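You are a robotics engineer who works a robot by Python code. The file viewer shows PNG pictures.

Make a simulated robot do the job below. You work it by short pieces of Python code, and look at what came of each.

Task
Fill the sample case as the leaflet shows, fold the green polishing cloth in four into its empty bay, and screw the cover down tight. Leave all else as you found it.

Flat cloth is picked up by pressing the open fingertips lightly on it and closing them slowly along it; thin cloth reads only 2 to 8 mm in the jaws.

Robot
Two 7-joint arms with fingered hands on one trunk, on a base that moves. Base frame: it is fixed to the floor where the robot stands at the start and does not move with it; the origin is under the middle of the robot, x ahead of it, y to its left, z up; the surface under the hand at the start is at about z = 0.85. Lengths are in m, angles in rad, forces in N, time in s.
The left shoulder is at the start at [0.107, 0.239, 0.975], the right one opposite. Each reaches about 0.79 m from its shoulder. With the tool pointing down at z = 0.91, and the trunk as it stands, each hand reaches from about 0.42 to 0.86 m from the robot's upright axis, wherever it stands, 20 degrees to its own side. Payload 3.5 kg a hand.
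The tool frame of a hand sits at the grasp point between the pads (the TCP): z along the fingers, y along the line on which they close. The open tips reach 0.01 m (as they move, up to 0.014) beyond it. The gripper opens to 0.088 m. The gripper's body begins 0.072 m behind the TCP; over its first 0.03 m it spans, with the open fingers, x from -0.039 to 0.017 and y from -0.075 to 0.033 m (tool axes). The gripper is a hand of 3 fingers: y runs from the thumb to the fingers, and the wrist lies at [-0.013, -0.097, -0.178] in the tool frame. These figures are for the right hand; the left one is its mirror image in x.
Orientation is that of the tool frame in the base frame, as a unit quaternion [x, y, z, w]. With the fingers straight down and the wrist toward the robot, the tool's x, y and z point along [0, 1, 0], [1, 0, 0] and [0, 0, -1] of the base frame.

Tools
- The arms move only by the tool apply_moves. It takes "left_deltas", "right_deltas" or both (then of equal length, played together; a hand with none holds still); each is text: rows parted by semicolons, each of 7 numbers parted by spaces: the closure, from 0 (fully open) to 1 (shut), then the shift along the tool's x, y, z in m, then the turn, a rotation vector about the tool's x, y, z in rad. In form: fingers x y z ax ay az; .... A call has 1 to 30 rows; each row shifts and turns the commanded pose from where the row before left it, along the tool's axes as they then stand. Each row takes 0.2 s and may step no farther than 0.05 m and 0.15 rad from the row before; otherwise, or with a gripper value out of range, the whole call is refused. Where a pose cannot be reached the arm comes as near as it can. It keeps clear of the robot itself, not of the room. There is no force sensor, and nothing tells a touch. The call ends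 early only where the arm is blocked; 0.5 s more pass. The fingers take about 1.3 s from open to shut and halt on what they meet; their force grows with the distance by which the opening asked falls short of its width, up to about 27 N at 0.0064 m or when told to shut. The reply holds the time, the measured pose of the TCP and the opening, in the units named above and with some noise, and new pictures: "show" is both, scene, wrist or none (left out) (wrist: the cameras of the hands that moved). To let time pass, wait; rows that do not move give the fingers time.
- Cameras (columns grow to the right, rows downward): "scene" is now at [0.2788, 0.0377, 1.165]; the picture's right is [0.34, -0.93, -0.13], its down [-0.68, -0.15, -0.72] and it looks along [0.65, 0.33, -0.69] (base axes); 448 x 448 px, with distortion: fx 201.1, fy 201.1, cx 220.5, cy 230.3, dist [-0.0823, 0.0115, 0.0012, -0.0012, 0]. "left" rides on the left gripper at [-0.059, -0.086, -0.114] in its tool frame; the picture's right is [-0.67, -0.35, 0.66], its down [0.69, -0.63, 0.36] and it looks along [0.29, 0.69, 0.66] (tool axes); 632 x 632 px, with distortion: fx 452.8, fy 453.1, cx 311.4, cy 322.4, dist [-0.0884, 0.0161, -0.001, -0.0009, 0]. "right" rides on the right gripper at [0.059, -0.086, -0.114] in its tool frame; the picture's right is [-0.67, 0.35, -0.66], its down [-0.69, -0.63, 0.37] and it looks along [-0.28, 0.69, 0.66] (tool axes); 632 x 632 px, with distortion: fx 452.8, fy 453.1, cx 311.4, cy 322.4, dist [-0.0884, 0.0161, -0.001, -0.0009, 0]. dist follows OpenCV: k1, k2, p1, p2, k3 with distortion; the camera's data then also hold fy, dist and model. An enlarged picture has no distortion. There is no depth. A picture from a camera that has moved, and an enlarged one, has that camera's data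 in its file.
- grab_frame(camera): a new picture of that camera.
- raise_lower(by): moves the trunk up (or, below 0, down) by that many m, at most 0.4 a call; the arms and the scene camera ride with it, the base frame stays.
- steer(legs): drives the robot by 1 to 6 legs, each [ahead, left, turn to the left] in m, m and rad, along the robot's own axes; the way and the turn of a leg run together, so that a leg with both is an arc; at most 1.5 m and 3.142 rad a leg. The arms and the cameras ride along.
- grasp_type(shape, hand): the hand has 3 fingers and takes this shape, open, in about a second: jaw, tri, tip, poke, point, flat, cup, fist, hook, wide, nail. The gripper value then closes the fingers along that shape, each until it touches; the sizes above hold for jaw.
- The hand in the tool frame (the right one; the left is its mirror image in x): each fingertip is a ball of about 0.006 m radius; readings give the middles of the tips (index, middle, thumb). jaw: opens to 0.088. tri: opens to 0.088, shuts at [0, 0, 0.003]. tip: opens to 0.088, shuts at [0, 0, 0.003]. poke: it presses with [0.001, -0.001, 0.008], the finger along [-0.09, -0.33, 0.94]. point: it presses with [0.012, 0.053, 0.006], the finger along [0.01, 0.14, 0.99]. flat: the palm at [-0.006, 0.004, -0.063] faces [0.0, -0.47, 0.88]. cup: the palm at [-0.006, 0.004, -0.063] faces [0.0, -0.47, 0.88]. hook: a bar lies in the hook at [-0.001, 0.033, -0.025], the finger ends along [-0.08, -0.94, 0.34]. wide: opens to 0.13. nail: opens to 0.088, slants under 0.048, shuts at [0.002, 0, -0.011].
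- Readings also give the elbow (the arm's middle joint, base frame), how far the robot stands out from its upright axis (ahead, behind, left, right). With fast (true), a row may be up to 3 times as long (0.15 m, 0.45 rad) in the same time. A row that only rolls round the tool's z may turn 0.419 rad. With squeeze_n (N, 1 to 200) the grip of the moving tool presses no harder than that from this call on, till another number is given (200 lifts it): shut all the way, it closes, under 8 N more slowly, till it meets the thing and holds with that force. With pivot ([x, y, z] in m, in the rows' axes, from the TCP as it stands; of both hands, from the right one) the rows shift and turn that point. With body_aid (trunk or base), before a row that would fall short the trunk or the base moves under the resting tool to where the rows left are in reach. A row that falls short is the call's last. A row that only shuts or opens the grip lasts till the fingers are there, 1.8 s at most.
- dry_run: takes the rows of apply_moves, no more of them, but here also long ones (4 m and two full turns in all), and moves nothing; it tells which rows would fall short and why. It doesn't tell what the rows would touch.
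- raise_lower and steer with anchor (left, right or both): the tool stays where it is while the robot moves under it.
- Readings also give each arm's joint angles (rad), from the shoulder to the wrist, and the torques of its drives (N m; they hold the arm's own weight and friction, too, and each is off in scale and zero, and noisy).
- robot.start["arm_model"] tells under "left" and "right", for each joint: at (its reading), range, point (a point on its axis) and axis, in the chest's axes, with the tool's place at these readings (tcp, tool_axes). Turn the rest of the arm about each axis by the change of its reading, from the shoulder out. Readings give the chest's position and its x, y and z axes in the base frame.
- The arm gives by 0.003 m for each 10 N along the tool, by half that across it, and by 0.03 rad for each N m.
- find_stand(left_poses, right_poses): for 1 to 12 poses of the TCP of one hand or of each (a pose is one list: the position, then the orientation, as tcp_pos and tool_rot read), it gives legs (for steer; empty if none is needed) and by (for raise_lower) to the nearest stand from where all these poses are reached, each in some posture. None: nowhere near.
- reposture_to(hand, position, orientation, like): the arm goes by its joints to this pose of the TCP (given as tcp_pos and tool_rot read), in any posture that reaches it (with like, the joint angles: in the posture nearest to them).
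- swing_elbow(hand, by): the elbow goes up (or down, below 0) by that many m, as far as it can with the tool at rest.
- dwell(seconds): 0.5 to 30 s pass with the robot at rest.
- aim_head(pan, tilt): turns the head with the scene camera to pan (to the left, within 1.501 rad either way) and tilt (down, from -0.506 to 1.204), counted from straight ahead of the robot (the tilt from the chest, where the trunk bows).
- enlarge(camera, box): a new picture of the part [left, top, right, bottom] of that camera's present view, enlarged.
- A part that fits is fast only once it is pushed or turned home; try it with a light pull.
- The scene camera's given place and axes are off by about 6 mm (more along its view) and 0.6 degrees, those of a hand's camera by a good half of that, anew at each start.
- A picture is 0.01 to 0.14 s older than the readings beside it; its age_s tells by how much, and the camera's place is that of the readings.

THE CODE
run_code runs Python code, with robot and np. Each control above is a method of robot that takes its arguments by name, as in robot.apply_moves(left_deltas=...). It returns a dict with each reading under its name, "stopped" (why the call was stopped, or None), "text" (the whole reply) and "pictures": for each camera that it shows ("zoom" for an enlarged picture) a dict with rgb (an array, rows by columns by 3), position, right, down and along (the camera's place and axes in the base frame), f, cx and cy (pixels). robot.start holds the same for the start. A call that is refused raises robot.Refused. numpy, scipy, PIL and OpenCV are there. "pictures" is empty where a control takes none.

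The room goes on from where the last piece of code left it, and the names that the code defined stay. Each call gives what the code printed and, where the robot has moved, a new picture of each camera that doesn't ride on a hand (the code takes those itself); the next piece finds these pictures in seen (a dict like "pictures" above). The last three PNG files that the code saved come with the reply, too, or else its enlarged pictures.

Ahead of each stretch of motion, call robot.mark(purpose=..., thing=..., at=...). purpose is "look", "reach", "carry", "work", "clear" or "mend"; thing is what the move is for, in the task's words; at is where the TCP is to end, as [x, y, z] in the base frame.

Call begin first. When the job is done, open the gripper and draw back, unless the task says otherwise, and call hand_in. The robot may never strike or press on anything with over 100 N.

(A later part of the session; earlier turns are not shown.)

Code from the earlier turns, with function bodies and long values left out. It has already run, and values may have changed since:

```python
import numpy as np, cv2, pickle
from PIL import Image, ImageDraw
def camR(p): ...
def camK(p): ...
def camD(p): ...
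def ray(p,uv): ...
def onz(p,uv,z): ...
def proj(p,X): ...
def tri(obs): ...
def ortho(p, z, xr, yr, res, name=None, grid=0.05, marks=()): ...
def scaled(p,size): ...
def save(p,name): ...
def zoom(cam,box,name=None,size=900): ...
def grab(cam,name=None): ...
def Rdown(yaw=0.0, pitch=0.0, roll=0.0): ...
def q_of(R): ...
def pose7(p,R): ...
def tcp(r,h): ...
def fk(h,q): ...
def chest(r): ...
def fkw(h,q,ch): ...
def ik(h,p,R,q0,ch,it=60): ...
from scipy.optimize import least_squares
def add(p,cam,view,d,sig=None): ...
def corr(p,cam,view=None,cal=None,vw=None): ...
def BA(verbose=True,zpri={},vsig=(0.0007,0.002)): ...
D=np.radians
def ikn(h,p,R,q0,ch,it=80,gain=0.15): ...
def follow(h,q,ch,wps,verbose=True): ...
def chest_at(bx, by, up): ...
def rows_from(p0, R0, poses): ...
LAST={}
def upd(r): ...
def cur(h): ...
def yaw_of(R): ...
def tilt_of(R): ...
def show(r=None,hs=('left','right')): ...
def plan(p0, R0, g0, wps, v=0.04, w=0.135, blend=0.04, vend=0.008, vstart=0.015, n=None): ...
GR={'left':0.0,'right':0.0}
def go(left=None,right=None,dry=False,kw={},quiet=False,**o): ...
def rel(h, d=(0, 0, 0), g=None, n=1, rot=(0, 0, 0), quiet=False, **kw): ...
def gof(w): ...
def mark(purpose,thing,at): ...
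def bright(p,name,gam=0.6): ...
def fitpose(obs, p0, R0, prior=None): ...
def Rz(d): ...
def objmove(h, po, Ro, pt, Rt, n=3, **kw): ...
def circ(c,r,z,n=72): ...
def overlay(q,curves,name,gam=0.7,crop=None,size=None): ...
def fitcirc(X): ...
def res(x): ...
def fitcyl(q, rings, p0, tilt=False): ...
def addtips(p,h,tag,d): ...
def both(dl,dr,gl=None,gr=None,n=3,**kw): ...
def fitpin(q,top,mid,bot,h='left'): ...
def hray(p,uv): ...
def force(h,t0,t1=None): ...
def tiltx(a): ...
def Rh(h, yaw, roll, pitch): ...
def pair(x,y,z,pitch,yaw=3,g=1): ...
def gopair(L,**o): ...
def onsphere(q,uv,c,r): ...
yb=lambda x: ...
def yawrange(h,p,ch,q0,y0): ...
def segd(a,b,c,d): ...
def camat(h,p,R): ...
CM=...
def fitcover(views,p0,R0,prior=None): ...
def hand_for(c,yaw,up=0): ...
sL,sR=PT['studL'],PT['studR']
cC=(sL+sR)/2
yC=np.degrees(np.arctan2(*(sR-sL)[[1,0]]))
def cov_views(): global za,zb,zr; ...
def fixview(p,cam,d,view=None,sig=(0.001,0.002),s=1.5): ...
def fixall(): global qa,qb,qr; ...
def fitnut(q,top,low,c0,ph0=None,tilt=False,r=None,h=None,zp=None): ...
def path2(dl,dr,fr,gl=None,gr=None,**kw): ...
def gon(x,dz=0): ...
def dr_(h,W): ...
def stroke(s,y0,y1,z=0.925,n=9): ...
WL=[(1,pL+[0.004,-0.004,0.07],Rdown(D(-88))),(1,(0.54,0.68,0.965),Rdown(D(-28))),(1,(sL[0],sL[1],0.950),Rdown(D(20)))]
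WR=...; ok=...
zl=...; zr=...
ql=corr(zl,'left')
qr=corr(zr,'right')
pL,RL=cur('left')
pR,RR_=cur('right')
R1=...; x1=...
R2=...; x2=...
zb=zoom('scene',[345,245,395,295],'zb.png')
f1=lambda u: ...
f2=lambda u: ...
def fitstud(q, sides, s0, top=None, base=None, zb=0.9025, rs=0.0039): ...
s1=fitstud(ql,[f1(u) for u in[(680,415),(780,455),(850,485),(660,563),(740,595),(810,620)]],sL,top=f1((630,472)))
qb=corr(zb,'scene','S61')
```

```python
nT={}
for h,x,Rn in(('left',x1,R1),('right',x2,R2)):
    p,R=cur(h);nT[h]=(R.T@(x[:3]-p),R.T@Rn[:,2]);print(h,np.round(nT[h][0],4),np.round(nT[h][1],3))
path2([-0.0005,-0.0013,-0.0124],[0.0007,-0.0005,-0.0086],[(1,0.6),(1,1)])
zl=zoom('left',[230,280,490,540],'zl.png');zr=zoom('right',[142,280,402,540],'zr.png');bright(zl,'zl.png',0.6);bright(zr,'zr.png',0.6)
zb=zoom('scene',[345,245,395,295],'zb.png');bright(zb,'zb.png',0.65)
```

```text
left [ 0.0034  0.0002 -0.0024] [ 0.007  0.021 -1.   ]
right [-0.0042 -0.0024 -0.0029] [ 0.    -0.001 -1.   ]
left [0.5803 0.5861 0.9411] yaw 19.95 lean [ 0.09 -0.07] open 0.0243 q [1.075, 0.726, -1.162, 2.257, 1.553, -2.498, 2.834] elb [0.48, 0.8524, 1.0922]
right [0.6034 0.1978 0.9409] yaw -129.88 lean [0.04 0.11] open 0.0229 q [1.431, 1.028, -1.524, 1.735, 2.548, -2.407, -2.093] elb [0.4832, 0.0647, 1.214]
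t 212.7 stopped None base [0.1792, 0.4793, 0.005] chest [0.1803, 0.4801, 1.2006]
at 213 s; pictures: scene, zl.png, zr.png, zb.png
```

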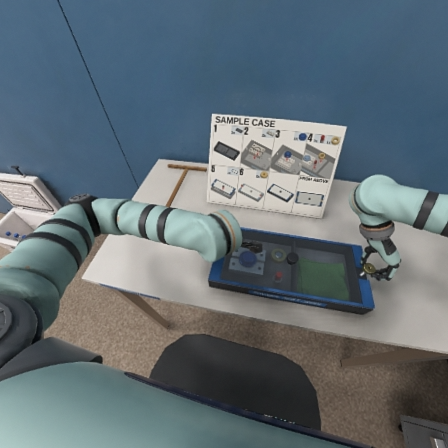

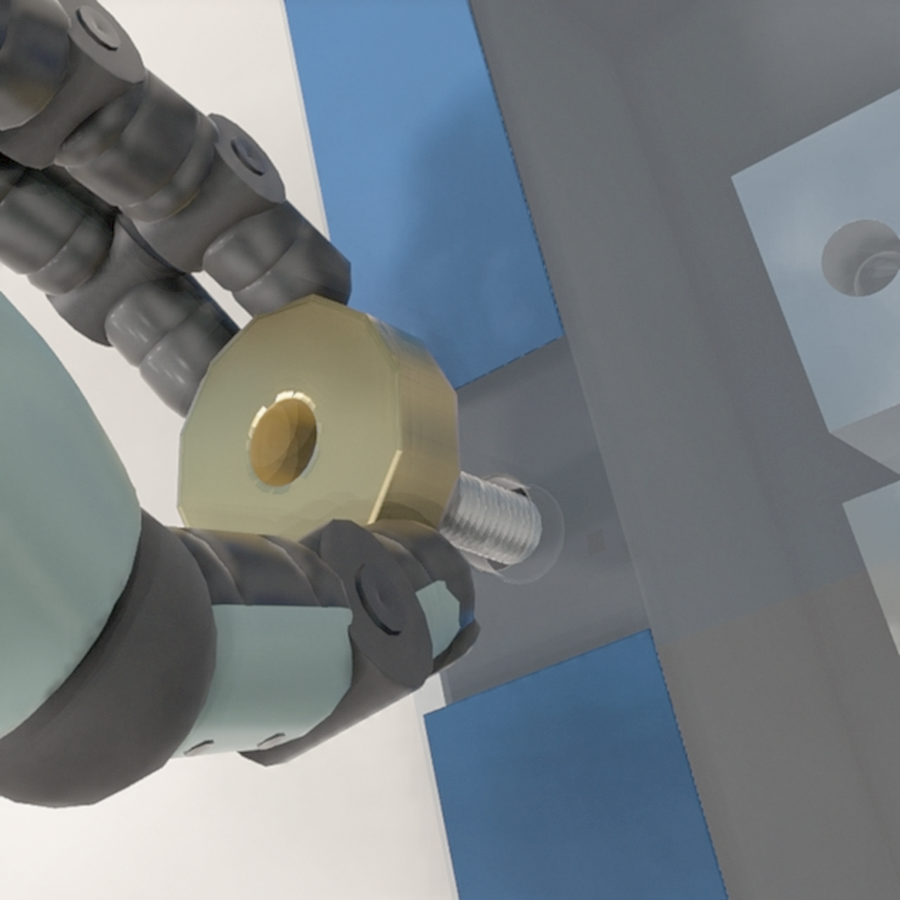

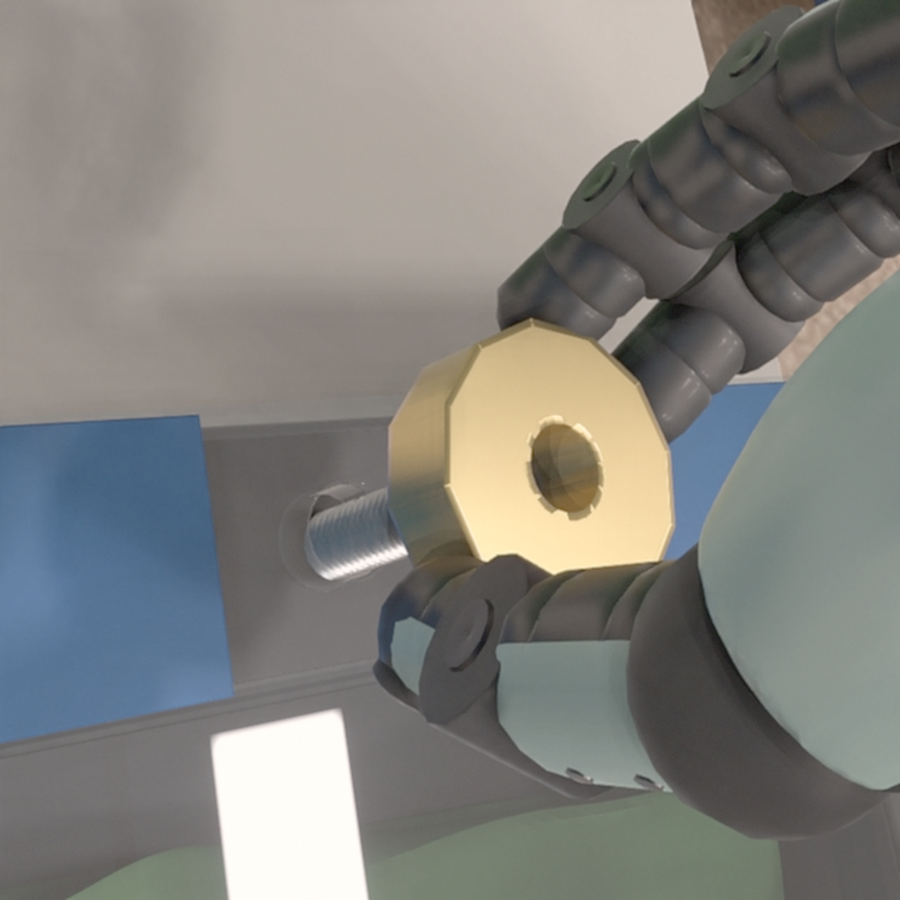

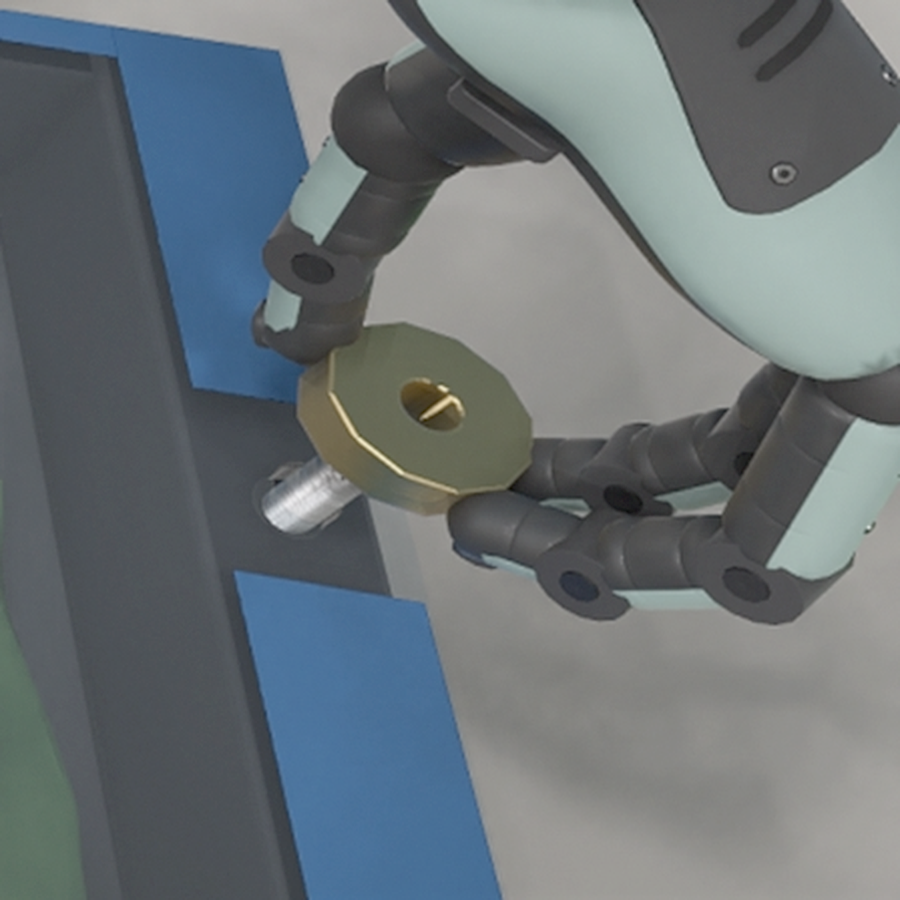

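```python
def shift(qold,pts,new):
    X=[onz(qold,u,z) for u,z in pts]
    def res(t):
        q=dict(qold);q['position']=np.array(qold['position'])+t
        return (proj(q,np.array(X))-np.array(new)).ravel()
    s=least_squares(res,np.zeros(3),x_scale=1e-3);print('shift',np.round(s.x,4),np.round(s.fun,1));return s.x
ql0,qr0=ql,qr
tl=shift(ql0,[((620,363),0.907),((709,645),0.907),((489,725),0.907),((776,207),0.886),((599,545),0.903)],[(563,337),(650,629),(424,715),(731,178),(541,526)])
tr=shift(qr0,[((160,432),0.907),((190,707),0.907),((266,555),0.903)],[(198,415),(232,696),(305,541)])
print('left nut-stud',np.round(x1[:3]+tl-[0.5798,0.5889,0.9264],4),'right',np.round(x2[:3]+tr-[0.6003,0.2018,0.9264],4))
qb=corr(zb,'scene','S61')
sb=fitstud(qb,[(272,482),(315,456),(307,532),(358,497)],sR,base=[(262,499),(268,519),(287,532)],zb=0.9023)
for z in(0.941,0.943):print(z,np.round(onz(qb,(433,404),z)[:2]-sb,4))
```

```text
shift [ 0.0001 -0.0006 -0.0118] [ 0.5  0.1 -0.5  0.5  0.4 -0.7 -0.1 -0.7 -0.3  0.7]
shift [ 0.001   0.0002 -0.007 ] [ 0.4 -0.2 -0.6 -0.2  0.2  0.4]
left nut-stud [0.0008 0.0008 0.0166] right [0.0005 0.0004 0.0176]
stud [0.6015 0.1993] [ 0.72  0.02  0.28  0.43 -0.05 -0.04  0.03]
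0.941 [ 0.0019 -0.0018]
0.943 [ 0.0005 -0.0005]
at 213 s; pictures: none, as the robot has not moved
```

```python
tqL=np.array(LAST['left_joint torques']);tqR=np.array(LAST['right_joint torques'])
mark('work','brass nuts',(sL[0],sL[1],0.925))
path2([-0.0007,-0.0007,-0.007],[-0.0005,-0.0002,-0.008],[(1,0.3),(1,0.65),(1,1)])
print(force('left',tqL),force('right',tqR))
def nutpics():
    global zl,zr,zb
    zl=zoom('left',[230,280,490,540],'zl.png');zr=zoom('right',[142,280,402,540],'zr.png');bright(zl,'zl.png',0.6);bright(zr,'zr.png',0.6)
    zb=zoom('scene',[345,245,395,295],'zb.png');bright(zb,'zb.png',0.65)
nutpics()
```

```text
left [0.5801 0.5864 0.9323] yaw 19.95 lean [ 0.09 -0.07] open 0.0231 q [1.052, 0.719, -1.171, 2.253, 1.515, -2.487, 2.822] elb [0.4778, 0.8534, 1.0901]
right [0.6029 0.1975 0.9334] yaw -129.88 lean [0.04 0.11] open 0.0224 q [1.407, 1.019, -1.515, 1.726, 2.52, -2.396, -2.1] elb [0.481, 0.0662, 1.2069]
t 213.8 stopped None base [0.1792, 0.4793, 0.005] chest [0.1806, 0.48, 1.2006]
[ 2.4912 -0.0001  0.0824] [-0.2108  0.168   1.45  ]
at 214 s; pictures: scene, zl.png, zr.png, zb.png
```

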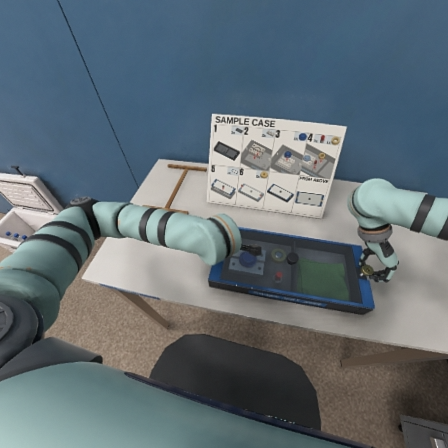

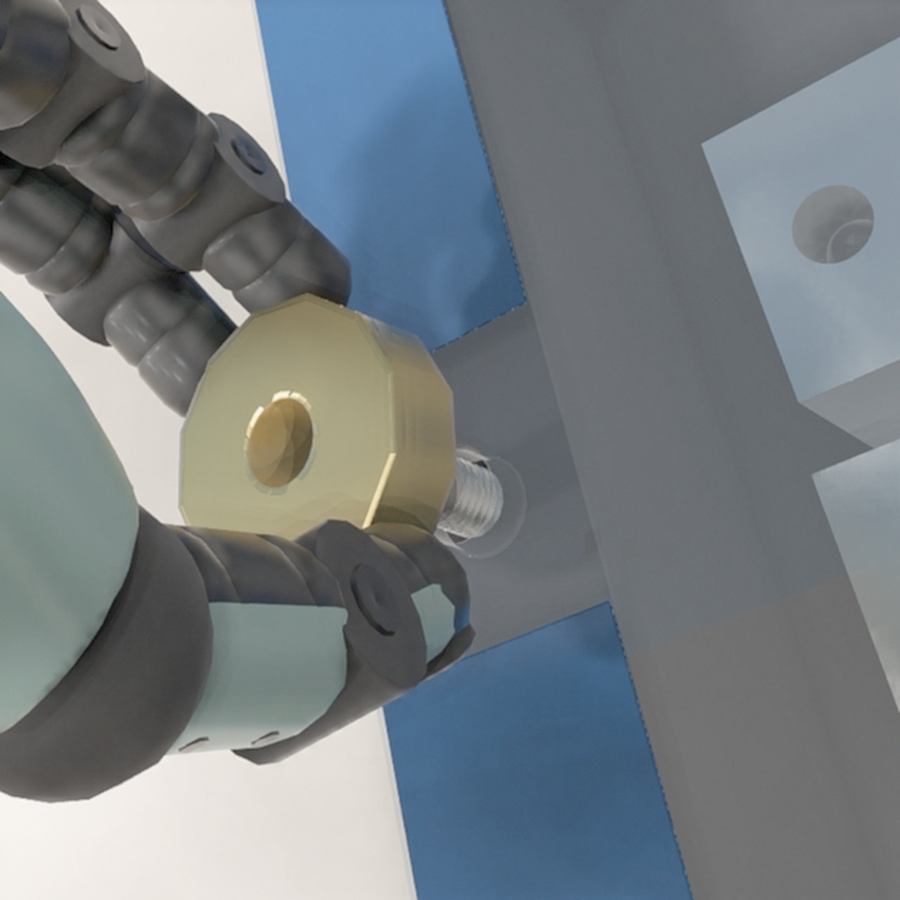

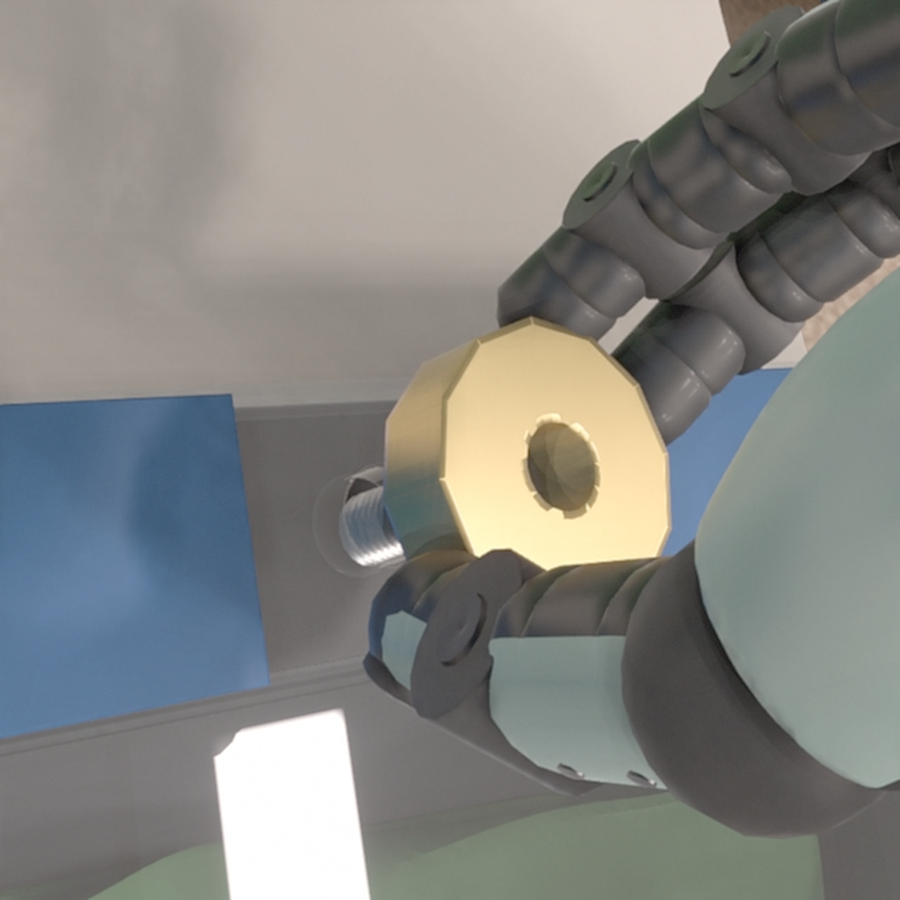

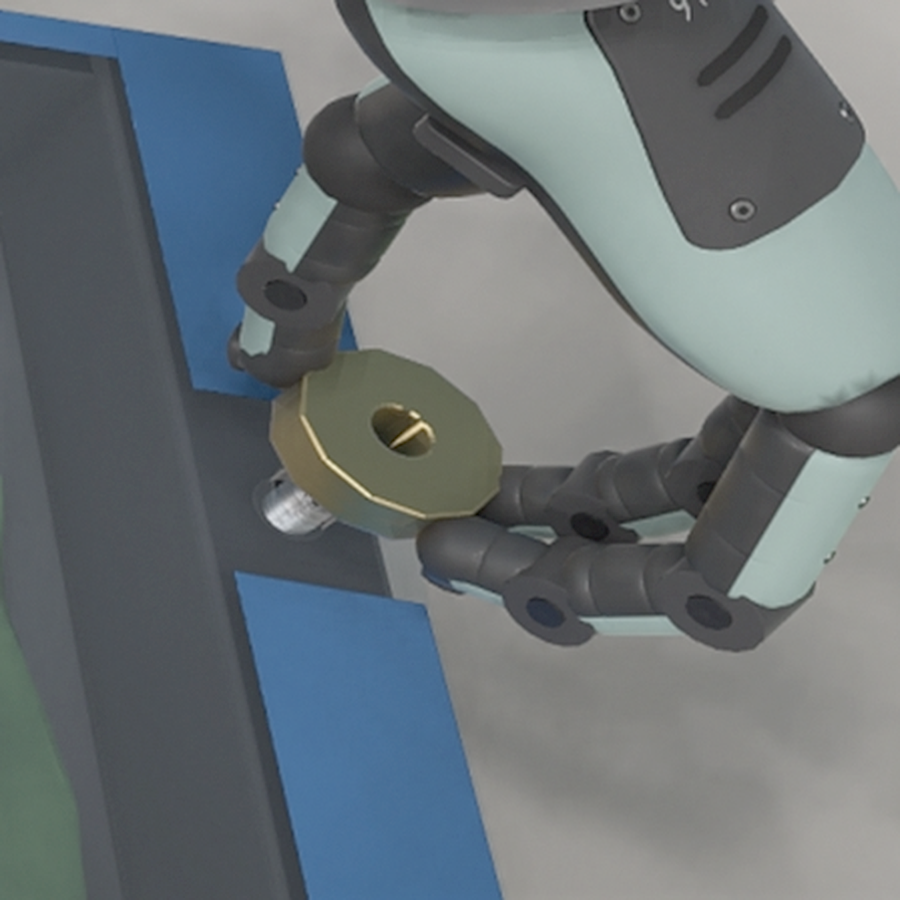

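```python
done={'left':False,'right':False};T0={'left':tqL,'right':tqR}
for i,dz in enumerate((0.005,0.004,0.003)):
    dl=None if done['left'] else [0.0004 if i==0 else 0,0,-dz];dr=None if done['right'] else [0,0,-dz]
    if dl is None and dr is None:break
    path2(dl,dr,[(0.5,0.5),(1,1)])
    for h in done:
        F=force(h,T0[h]);print(h,np.round(F,1));done[h]|=F[2]>3.0
nutpics()
```

```text
left [0.5796 0.5861 0.9281] yaw 19.95 lean [ 0.12 -0.23] open 0.023 q [1.038, 0.716, -1.171, 2.243, 1.485, -2.471, 2.801] elb [0.4754, 0.8544, 1.0808]
right [0.6017 0.1975 0.9274] yaw -129.88 lean [0.04 0.11] open 0.0224 q [1.396, 1.012, -1.511, 1.721, 2.51, -2.393, -2.103] elb [0.4821, 0.0675, 1.203]
t 214.4 stopped None base [0.1792, 0.4793, 0.005] chest [0.1804, 0.4801, 1.2006]
left [ 1.2 -0.9 -0.6]
right [-0.3 -0.1  2.2]
left [0.5812 0.5875 0.9255] yaw 19.95 lean [ 0.09 -0.07] open 0.023 q [1.028, 0.712, -1.175, 2.238, 1.466, -2.463, 2.789] elb [0.4728, 0.8557, 1.0813]
right [0.6036 0.197  0.9246] yaw -129.88 lean [0.04 0.11] open 0.0225 q [1.386, 1.007, -1.508, 1.716, 2.498, -2.388, -2.107] elb [0.4843, 0.0696, 1.1963]
t 215.1 stopped None base [0.1792, 0.4793, 0.005] chest [0.1805, 0.4798, 1.2007]
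left [ 2.4 -0.8  2. ]
right [-0.1  0.9  2. ]
left [0.58   0.5858 0.9223] yaw 19.95 lean [ 0.44 -0.17] open 0.0244 q [1.023, 0.71, -1.175, 2.234, 1.452, -2.456, 2.782] elb [0.4706, 0.855, 1.0779]
right [0.6014 0.1976 0.9214] yaw -129.88 lean [0.15 0.07] open 0.0236 q [1.381, 1.004, -1.506, 1.71, 2.491, -2.388, -2.11] elb [0.482, 0.0675, 1.195]
t 215.8 stopped None base [0.1792, 0.4793, 0.005] chest [0.1784, 0.4818, 1.2008]
left [ 2.9 -0.6  4.9]
right [ 0.6 -0.4  6.1]
at 216 s; pictures: scene, zl.png, zr.png, zb.png
```

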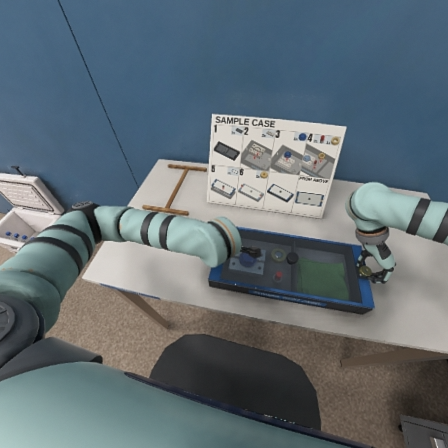

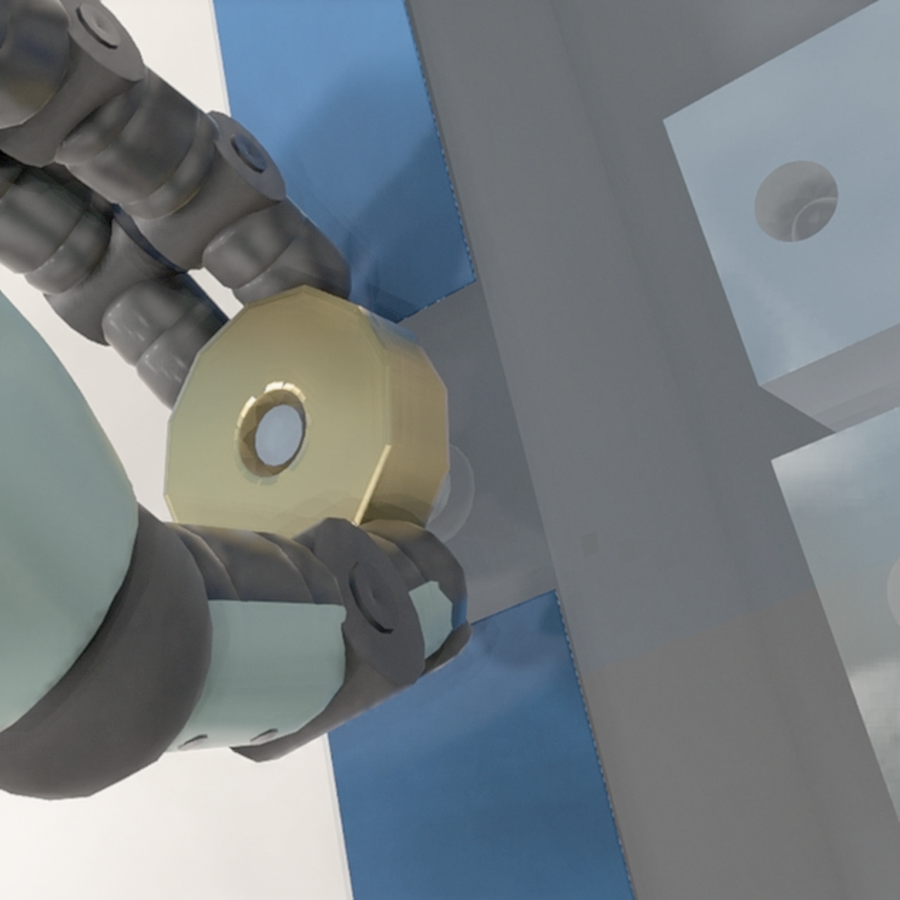

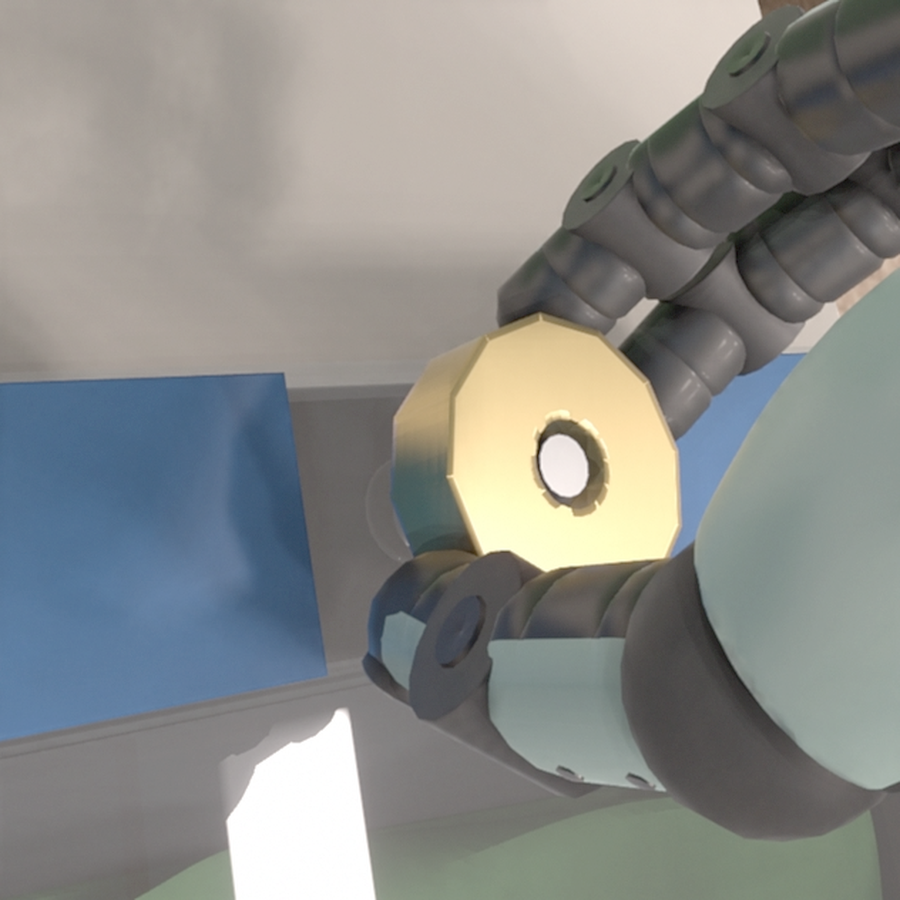

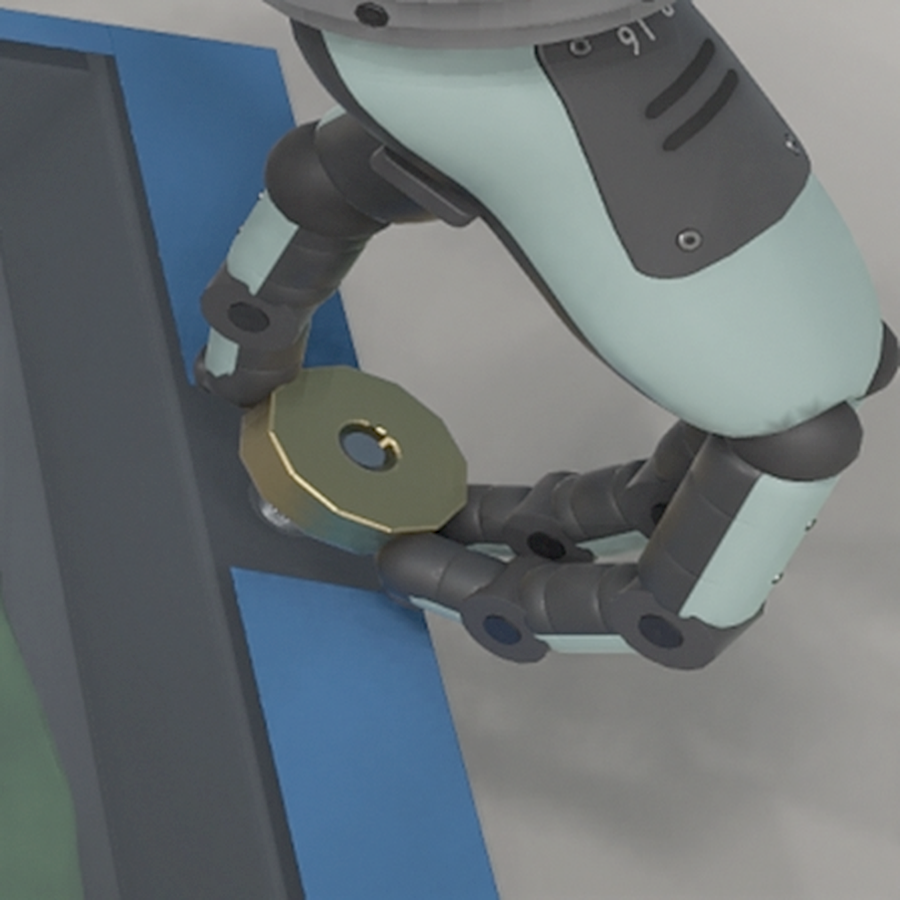

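```python
PV={'left':np.array([0.0018,0.0005,0]),'right':np.array([-0.003,-0.0008,0])}
def turnrows(h,deg,dz,n,g=1,dxy=(0,0)):
    p,R=cur(h);c=p+R@PV[h];out=[]
    for i in range(1,n+1):
        Rn=Rz(-deg*i/n)@R;out.append((g,c+np.array([dxy[0],dxy[1],-dz])*i/n-Rn@PV[h],Rn))
    return rows_from(p,R,out)
def turn(dl,dr,zl_=0,zr_=0,n=None,g=1,xyl=(0,0),xyr=(0,0),**kw):
    n=n or int(np.ceil(max(abs(dl or 0),abs(dr or 0))/8.4));a={}
    if dl is not None:a['left_deltas']=turnrows('left',dl,zl_,n,g,xyl);GR['left']=g
    if dr is not None:a['right_deltas']=turnrows('right',dr,zr_,n,g,xyr);GR['right']=g
    r=upd(robot.apply_moves(**a,**kw));show(r)
    if r['stopped'] or 'short' in r['text']:print(r['text'])
    for h in('left','right'):
        p,R=cur(h);print(h,'pivot',np.round(p+R@PV[h],4),'tq',LAST[h+'_joint torques'],LAST[h+'_fingertips'])
    return r
mark('work','brass nuts',(sL[0],sL[1],0.918))
print(LAST['left_joint torques'],LAST['right_joint torques'])
turn(90,90,0.0003,0.0003,squeeze_n=15,xyl=(0.0004,0))
nutpics()
```

```text
[7.52, 2.39, 2.65, 1.89, 0.59, 0.38, -0.07] [11.61, 4.06, 4.25, 0.53, 0.08, 0.17, 0.02]
left [0.5789 0.5883 0.9218] yaw -70.07 lean [-0.48 -0.55] open 0.0235 q [1.018, 1.096, -1.141, 2.107, 1.553, -0.942, 0.22] elb [0.4271, 0.9424, 1.1422]
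right [0.5985 0.1982 0.9227] yaw 140.31 lean [ 0.15 -0.06] open 0.0205 q [1.295, 1.206, -1.477, 1.531, 2.754, -1.721, -1.489] elb [0.438, 0.0217, 1.2039]
t 218.5 stopped None base [0.1792, 0.4793, 0.005] chest [0.1786, 0.4819, 1.2007]
left pivot [0.5808 0.5884 0.9218] tq [10.02, 4.9, 4.77, 0.2, -0.18, -0.15, -0.04] [[-0.0048, 0.0172, 0.003], [0.01, 0.0176, 0.0034], [0.0004, -0.0169, 0.0017]]
right pivot [0.601  0.2    0.9227] tq [9.65, 5.51, 3.76, -0.22, 0.04, -0.45, 0.1] [[0.0046, 0.0143, 0.0031], [-0.0091, 0.0158, 0.0029], [-0.0013, -0.0206, 0.0025]]
at 218 s; pictures: scene, zl.png, zr.png, zb.png
```

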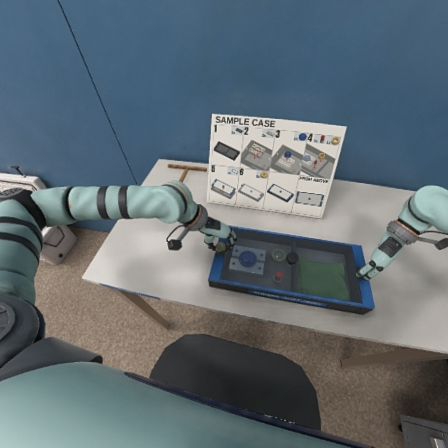

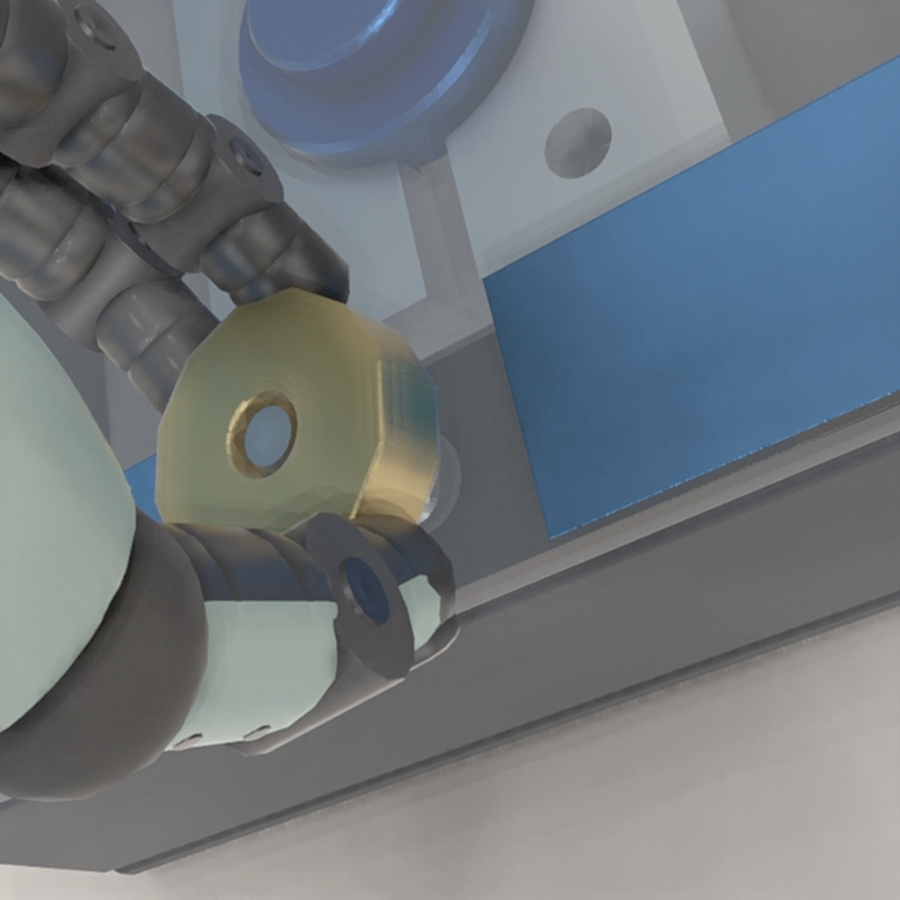

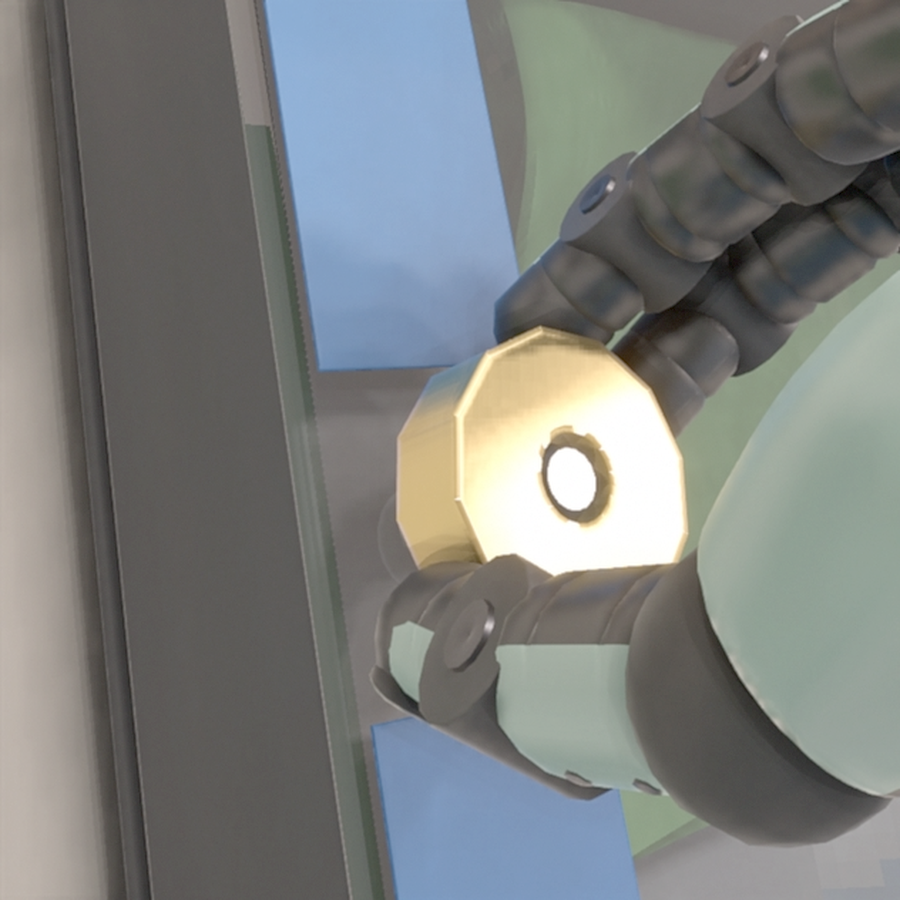

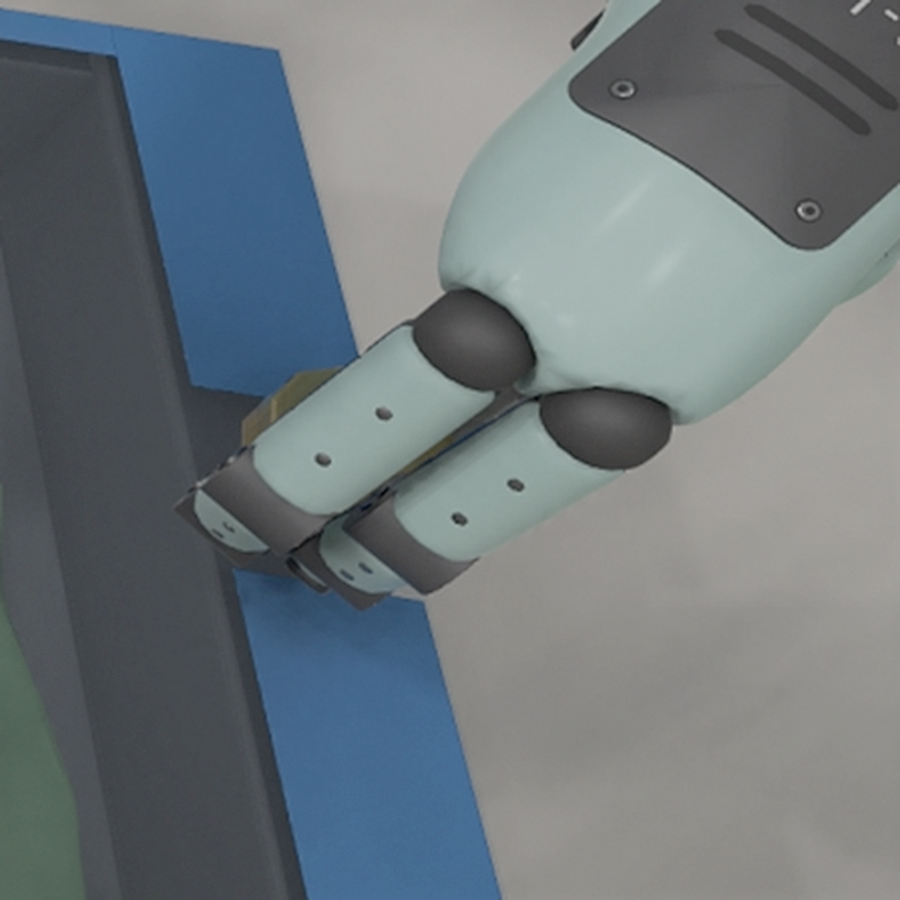

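```python
def closeups(tag=''):
    global cl,cr
    cl=zoom('left',[262,352,372,462],size=800);cr=zoom('right',[250,360,360,470],size=800)
    im=np.hstack([cl['rgb'],cr['rgb']]);Image.fromarray((255*(im/255.)**0.75).astype(np.uint8)).save('c%s.png'%tag)
closeups('0')
turn(85,85,0.0004,0.0004)
closeups('1')
```

```text
left [0.5807 0.59   0.9212] yaw -155.25 lean [-0.64  0.27] open 0.0234 q [1.234, 0.744, -1.213, 1.534, 2.597, -1.899, -1.121] elb [0.5031, 0.8471, 1.1385]
right [0.5992 0.1993 0.921 ] yaw 54.98 lean [ 0.12 -0.4 ] open 0.0201 q [1.314, 1.569, -1.686, 2.04, 1.92, -0.459, -0.328] elb [0.3531, -0.0291, 1.2546]
t 221.2 stopped None base [0.1792, 0.4793, 0.005] chest [0.1792, 0.4803, 1.2016]
left pivot [0.581  0.5882 0.9212] tq [13.19, 2.14, 5.13, 0.83, 0.37, 0.53, -0.07] [[-0.0051, 0.016, 0.0032], [0.0096, 0.0173, 0.0022], [-0.0014, -0.0182, 0.0021]]
right pivot [0.6012 0.1969 0.921 ] tq [6.18, 4.46, 2.94, 1.51, 0.3, -0.38, 0.11] [[0.0055, 0.014, 0.0033], [-0.01, 0.0173, 0.0032], [0.0014, -0.019, 0.0028]]
at 221 s; pictures: scene, c0.png, c1.png
```

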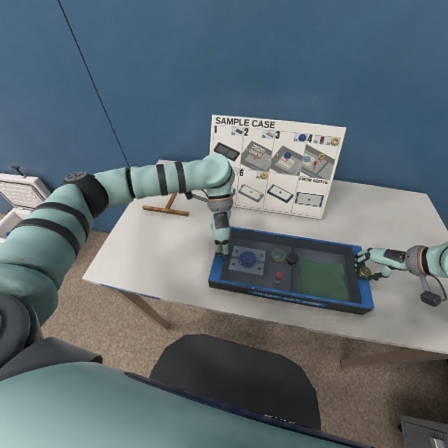

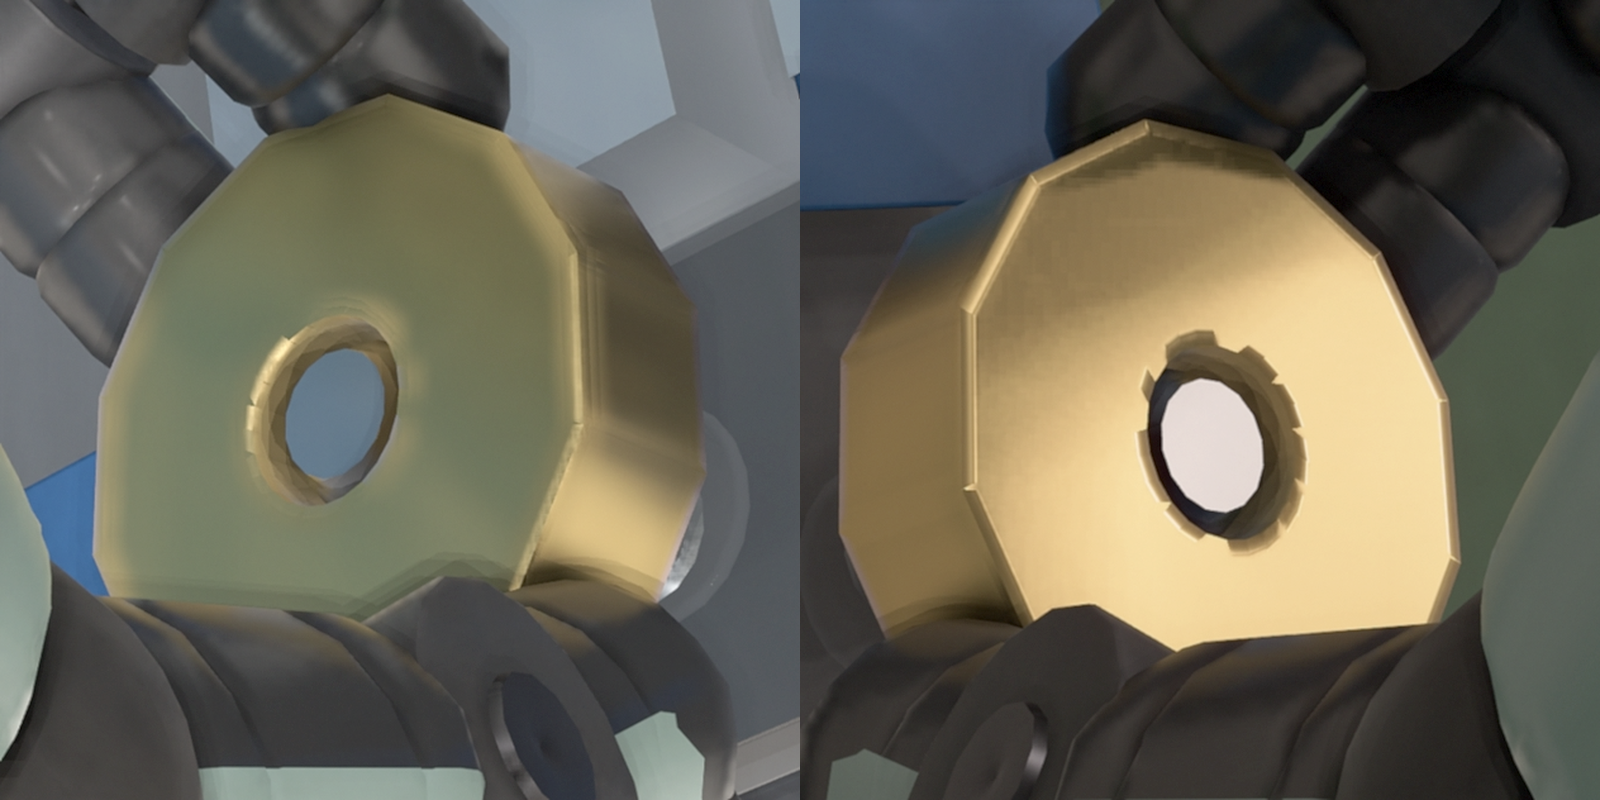

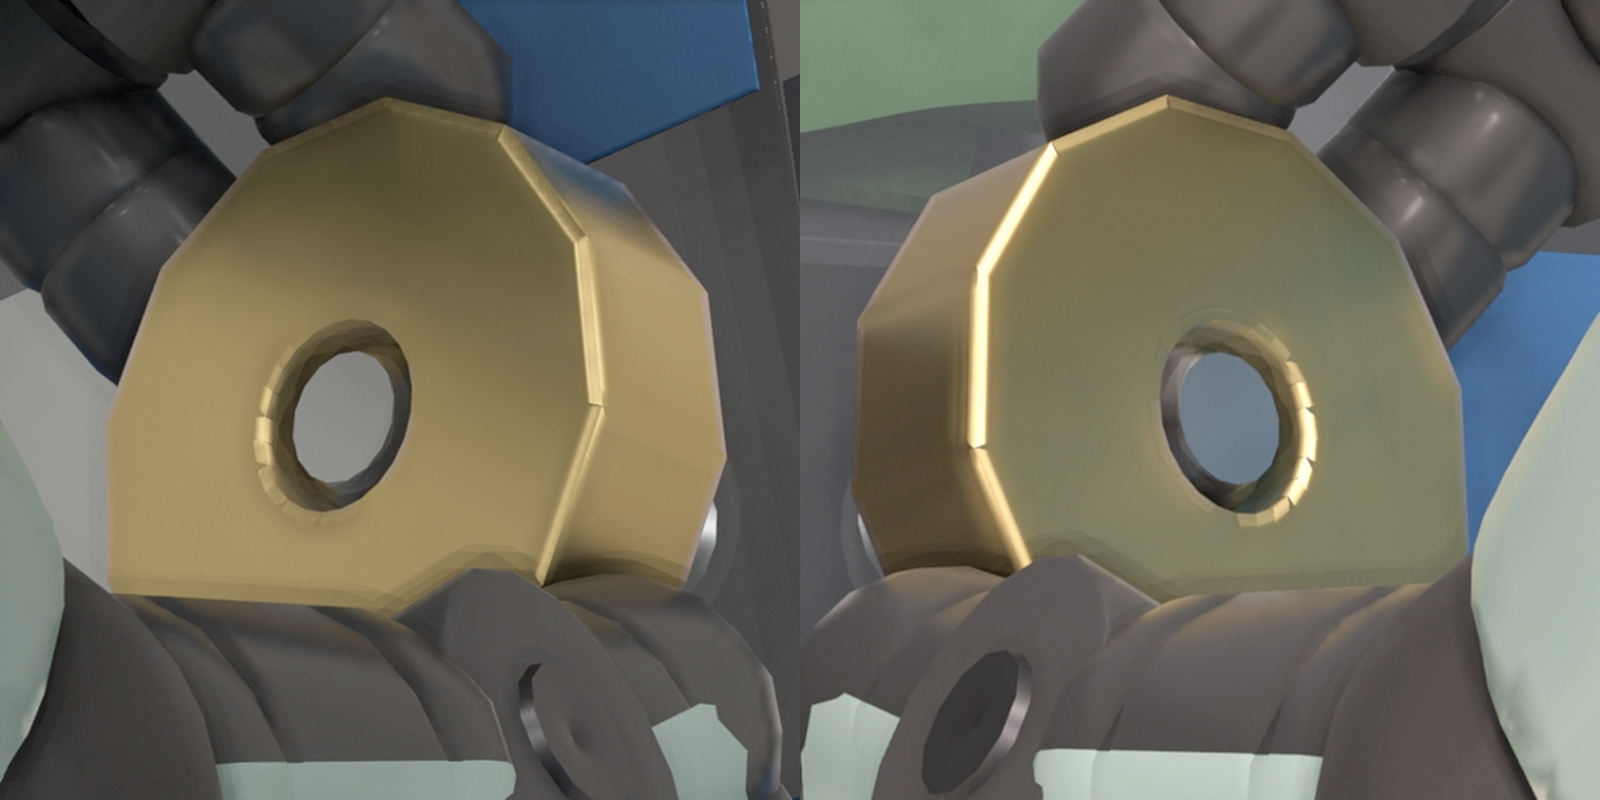

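```python
zb=zoom('scene',[320,225,400,325],'zb.png');bright(zb,'zb.png',0.65)
za=zoom('scene',[195,215,275,295],'za.png');bright(za,'za.png',0.65)
pl=grab('left','l.png');pr=grab('right','r.png')
Image.fromarray(np.hstack([pl['rgb'],pr['rgb']])).save('lr.png')
qb=corr(zb,'scene','S61');qa=corr(za,'scene','S61')
Rc=Rz(yC);pc=np.array([cC[0],cC[1],0.907])
def rect(z):
    P=[pc+Rc@np.array(CM[k]) for k in('vNL','vNR','vFR','vFL','vNL')];return np.vstack([np.linspace(P[i],P[i+1],40) for i in range(4)])*[1,1,0]+[0,0,z]
overlay(qb,[rect(0.907)],'zb.png');overlay(qa,[rect(0.907)],'za.png')
Image.fromarray(np.hstack([pl['rgb'],pr['rgb']])).save('lr.png')
```

```text
at 221 s; pictures: zb.png, za.png, lr.png
```

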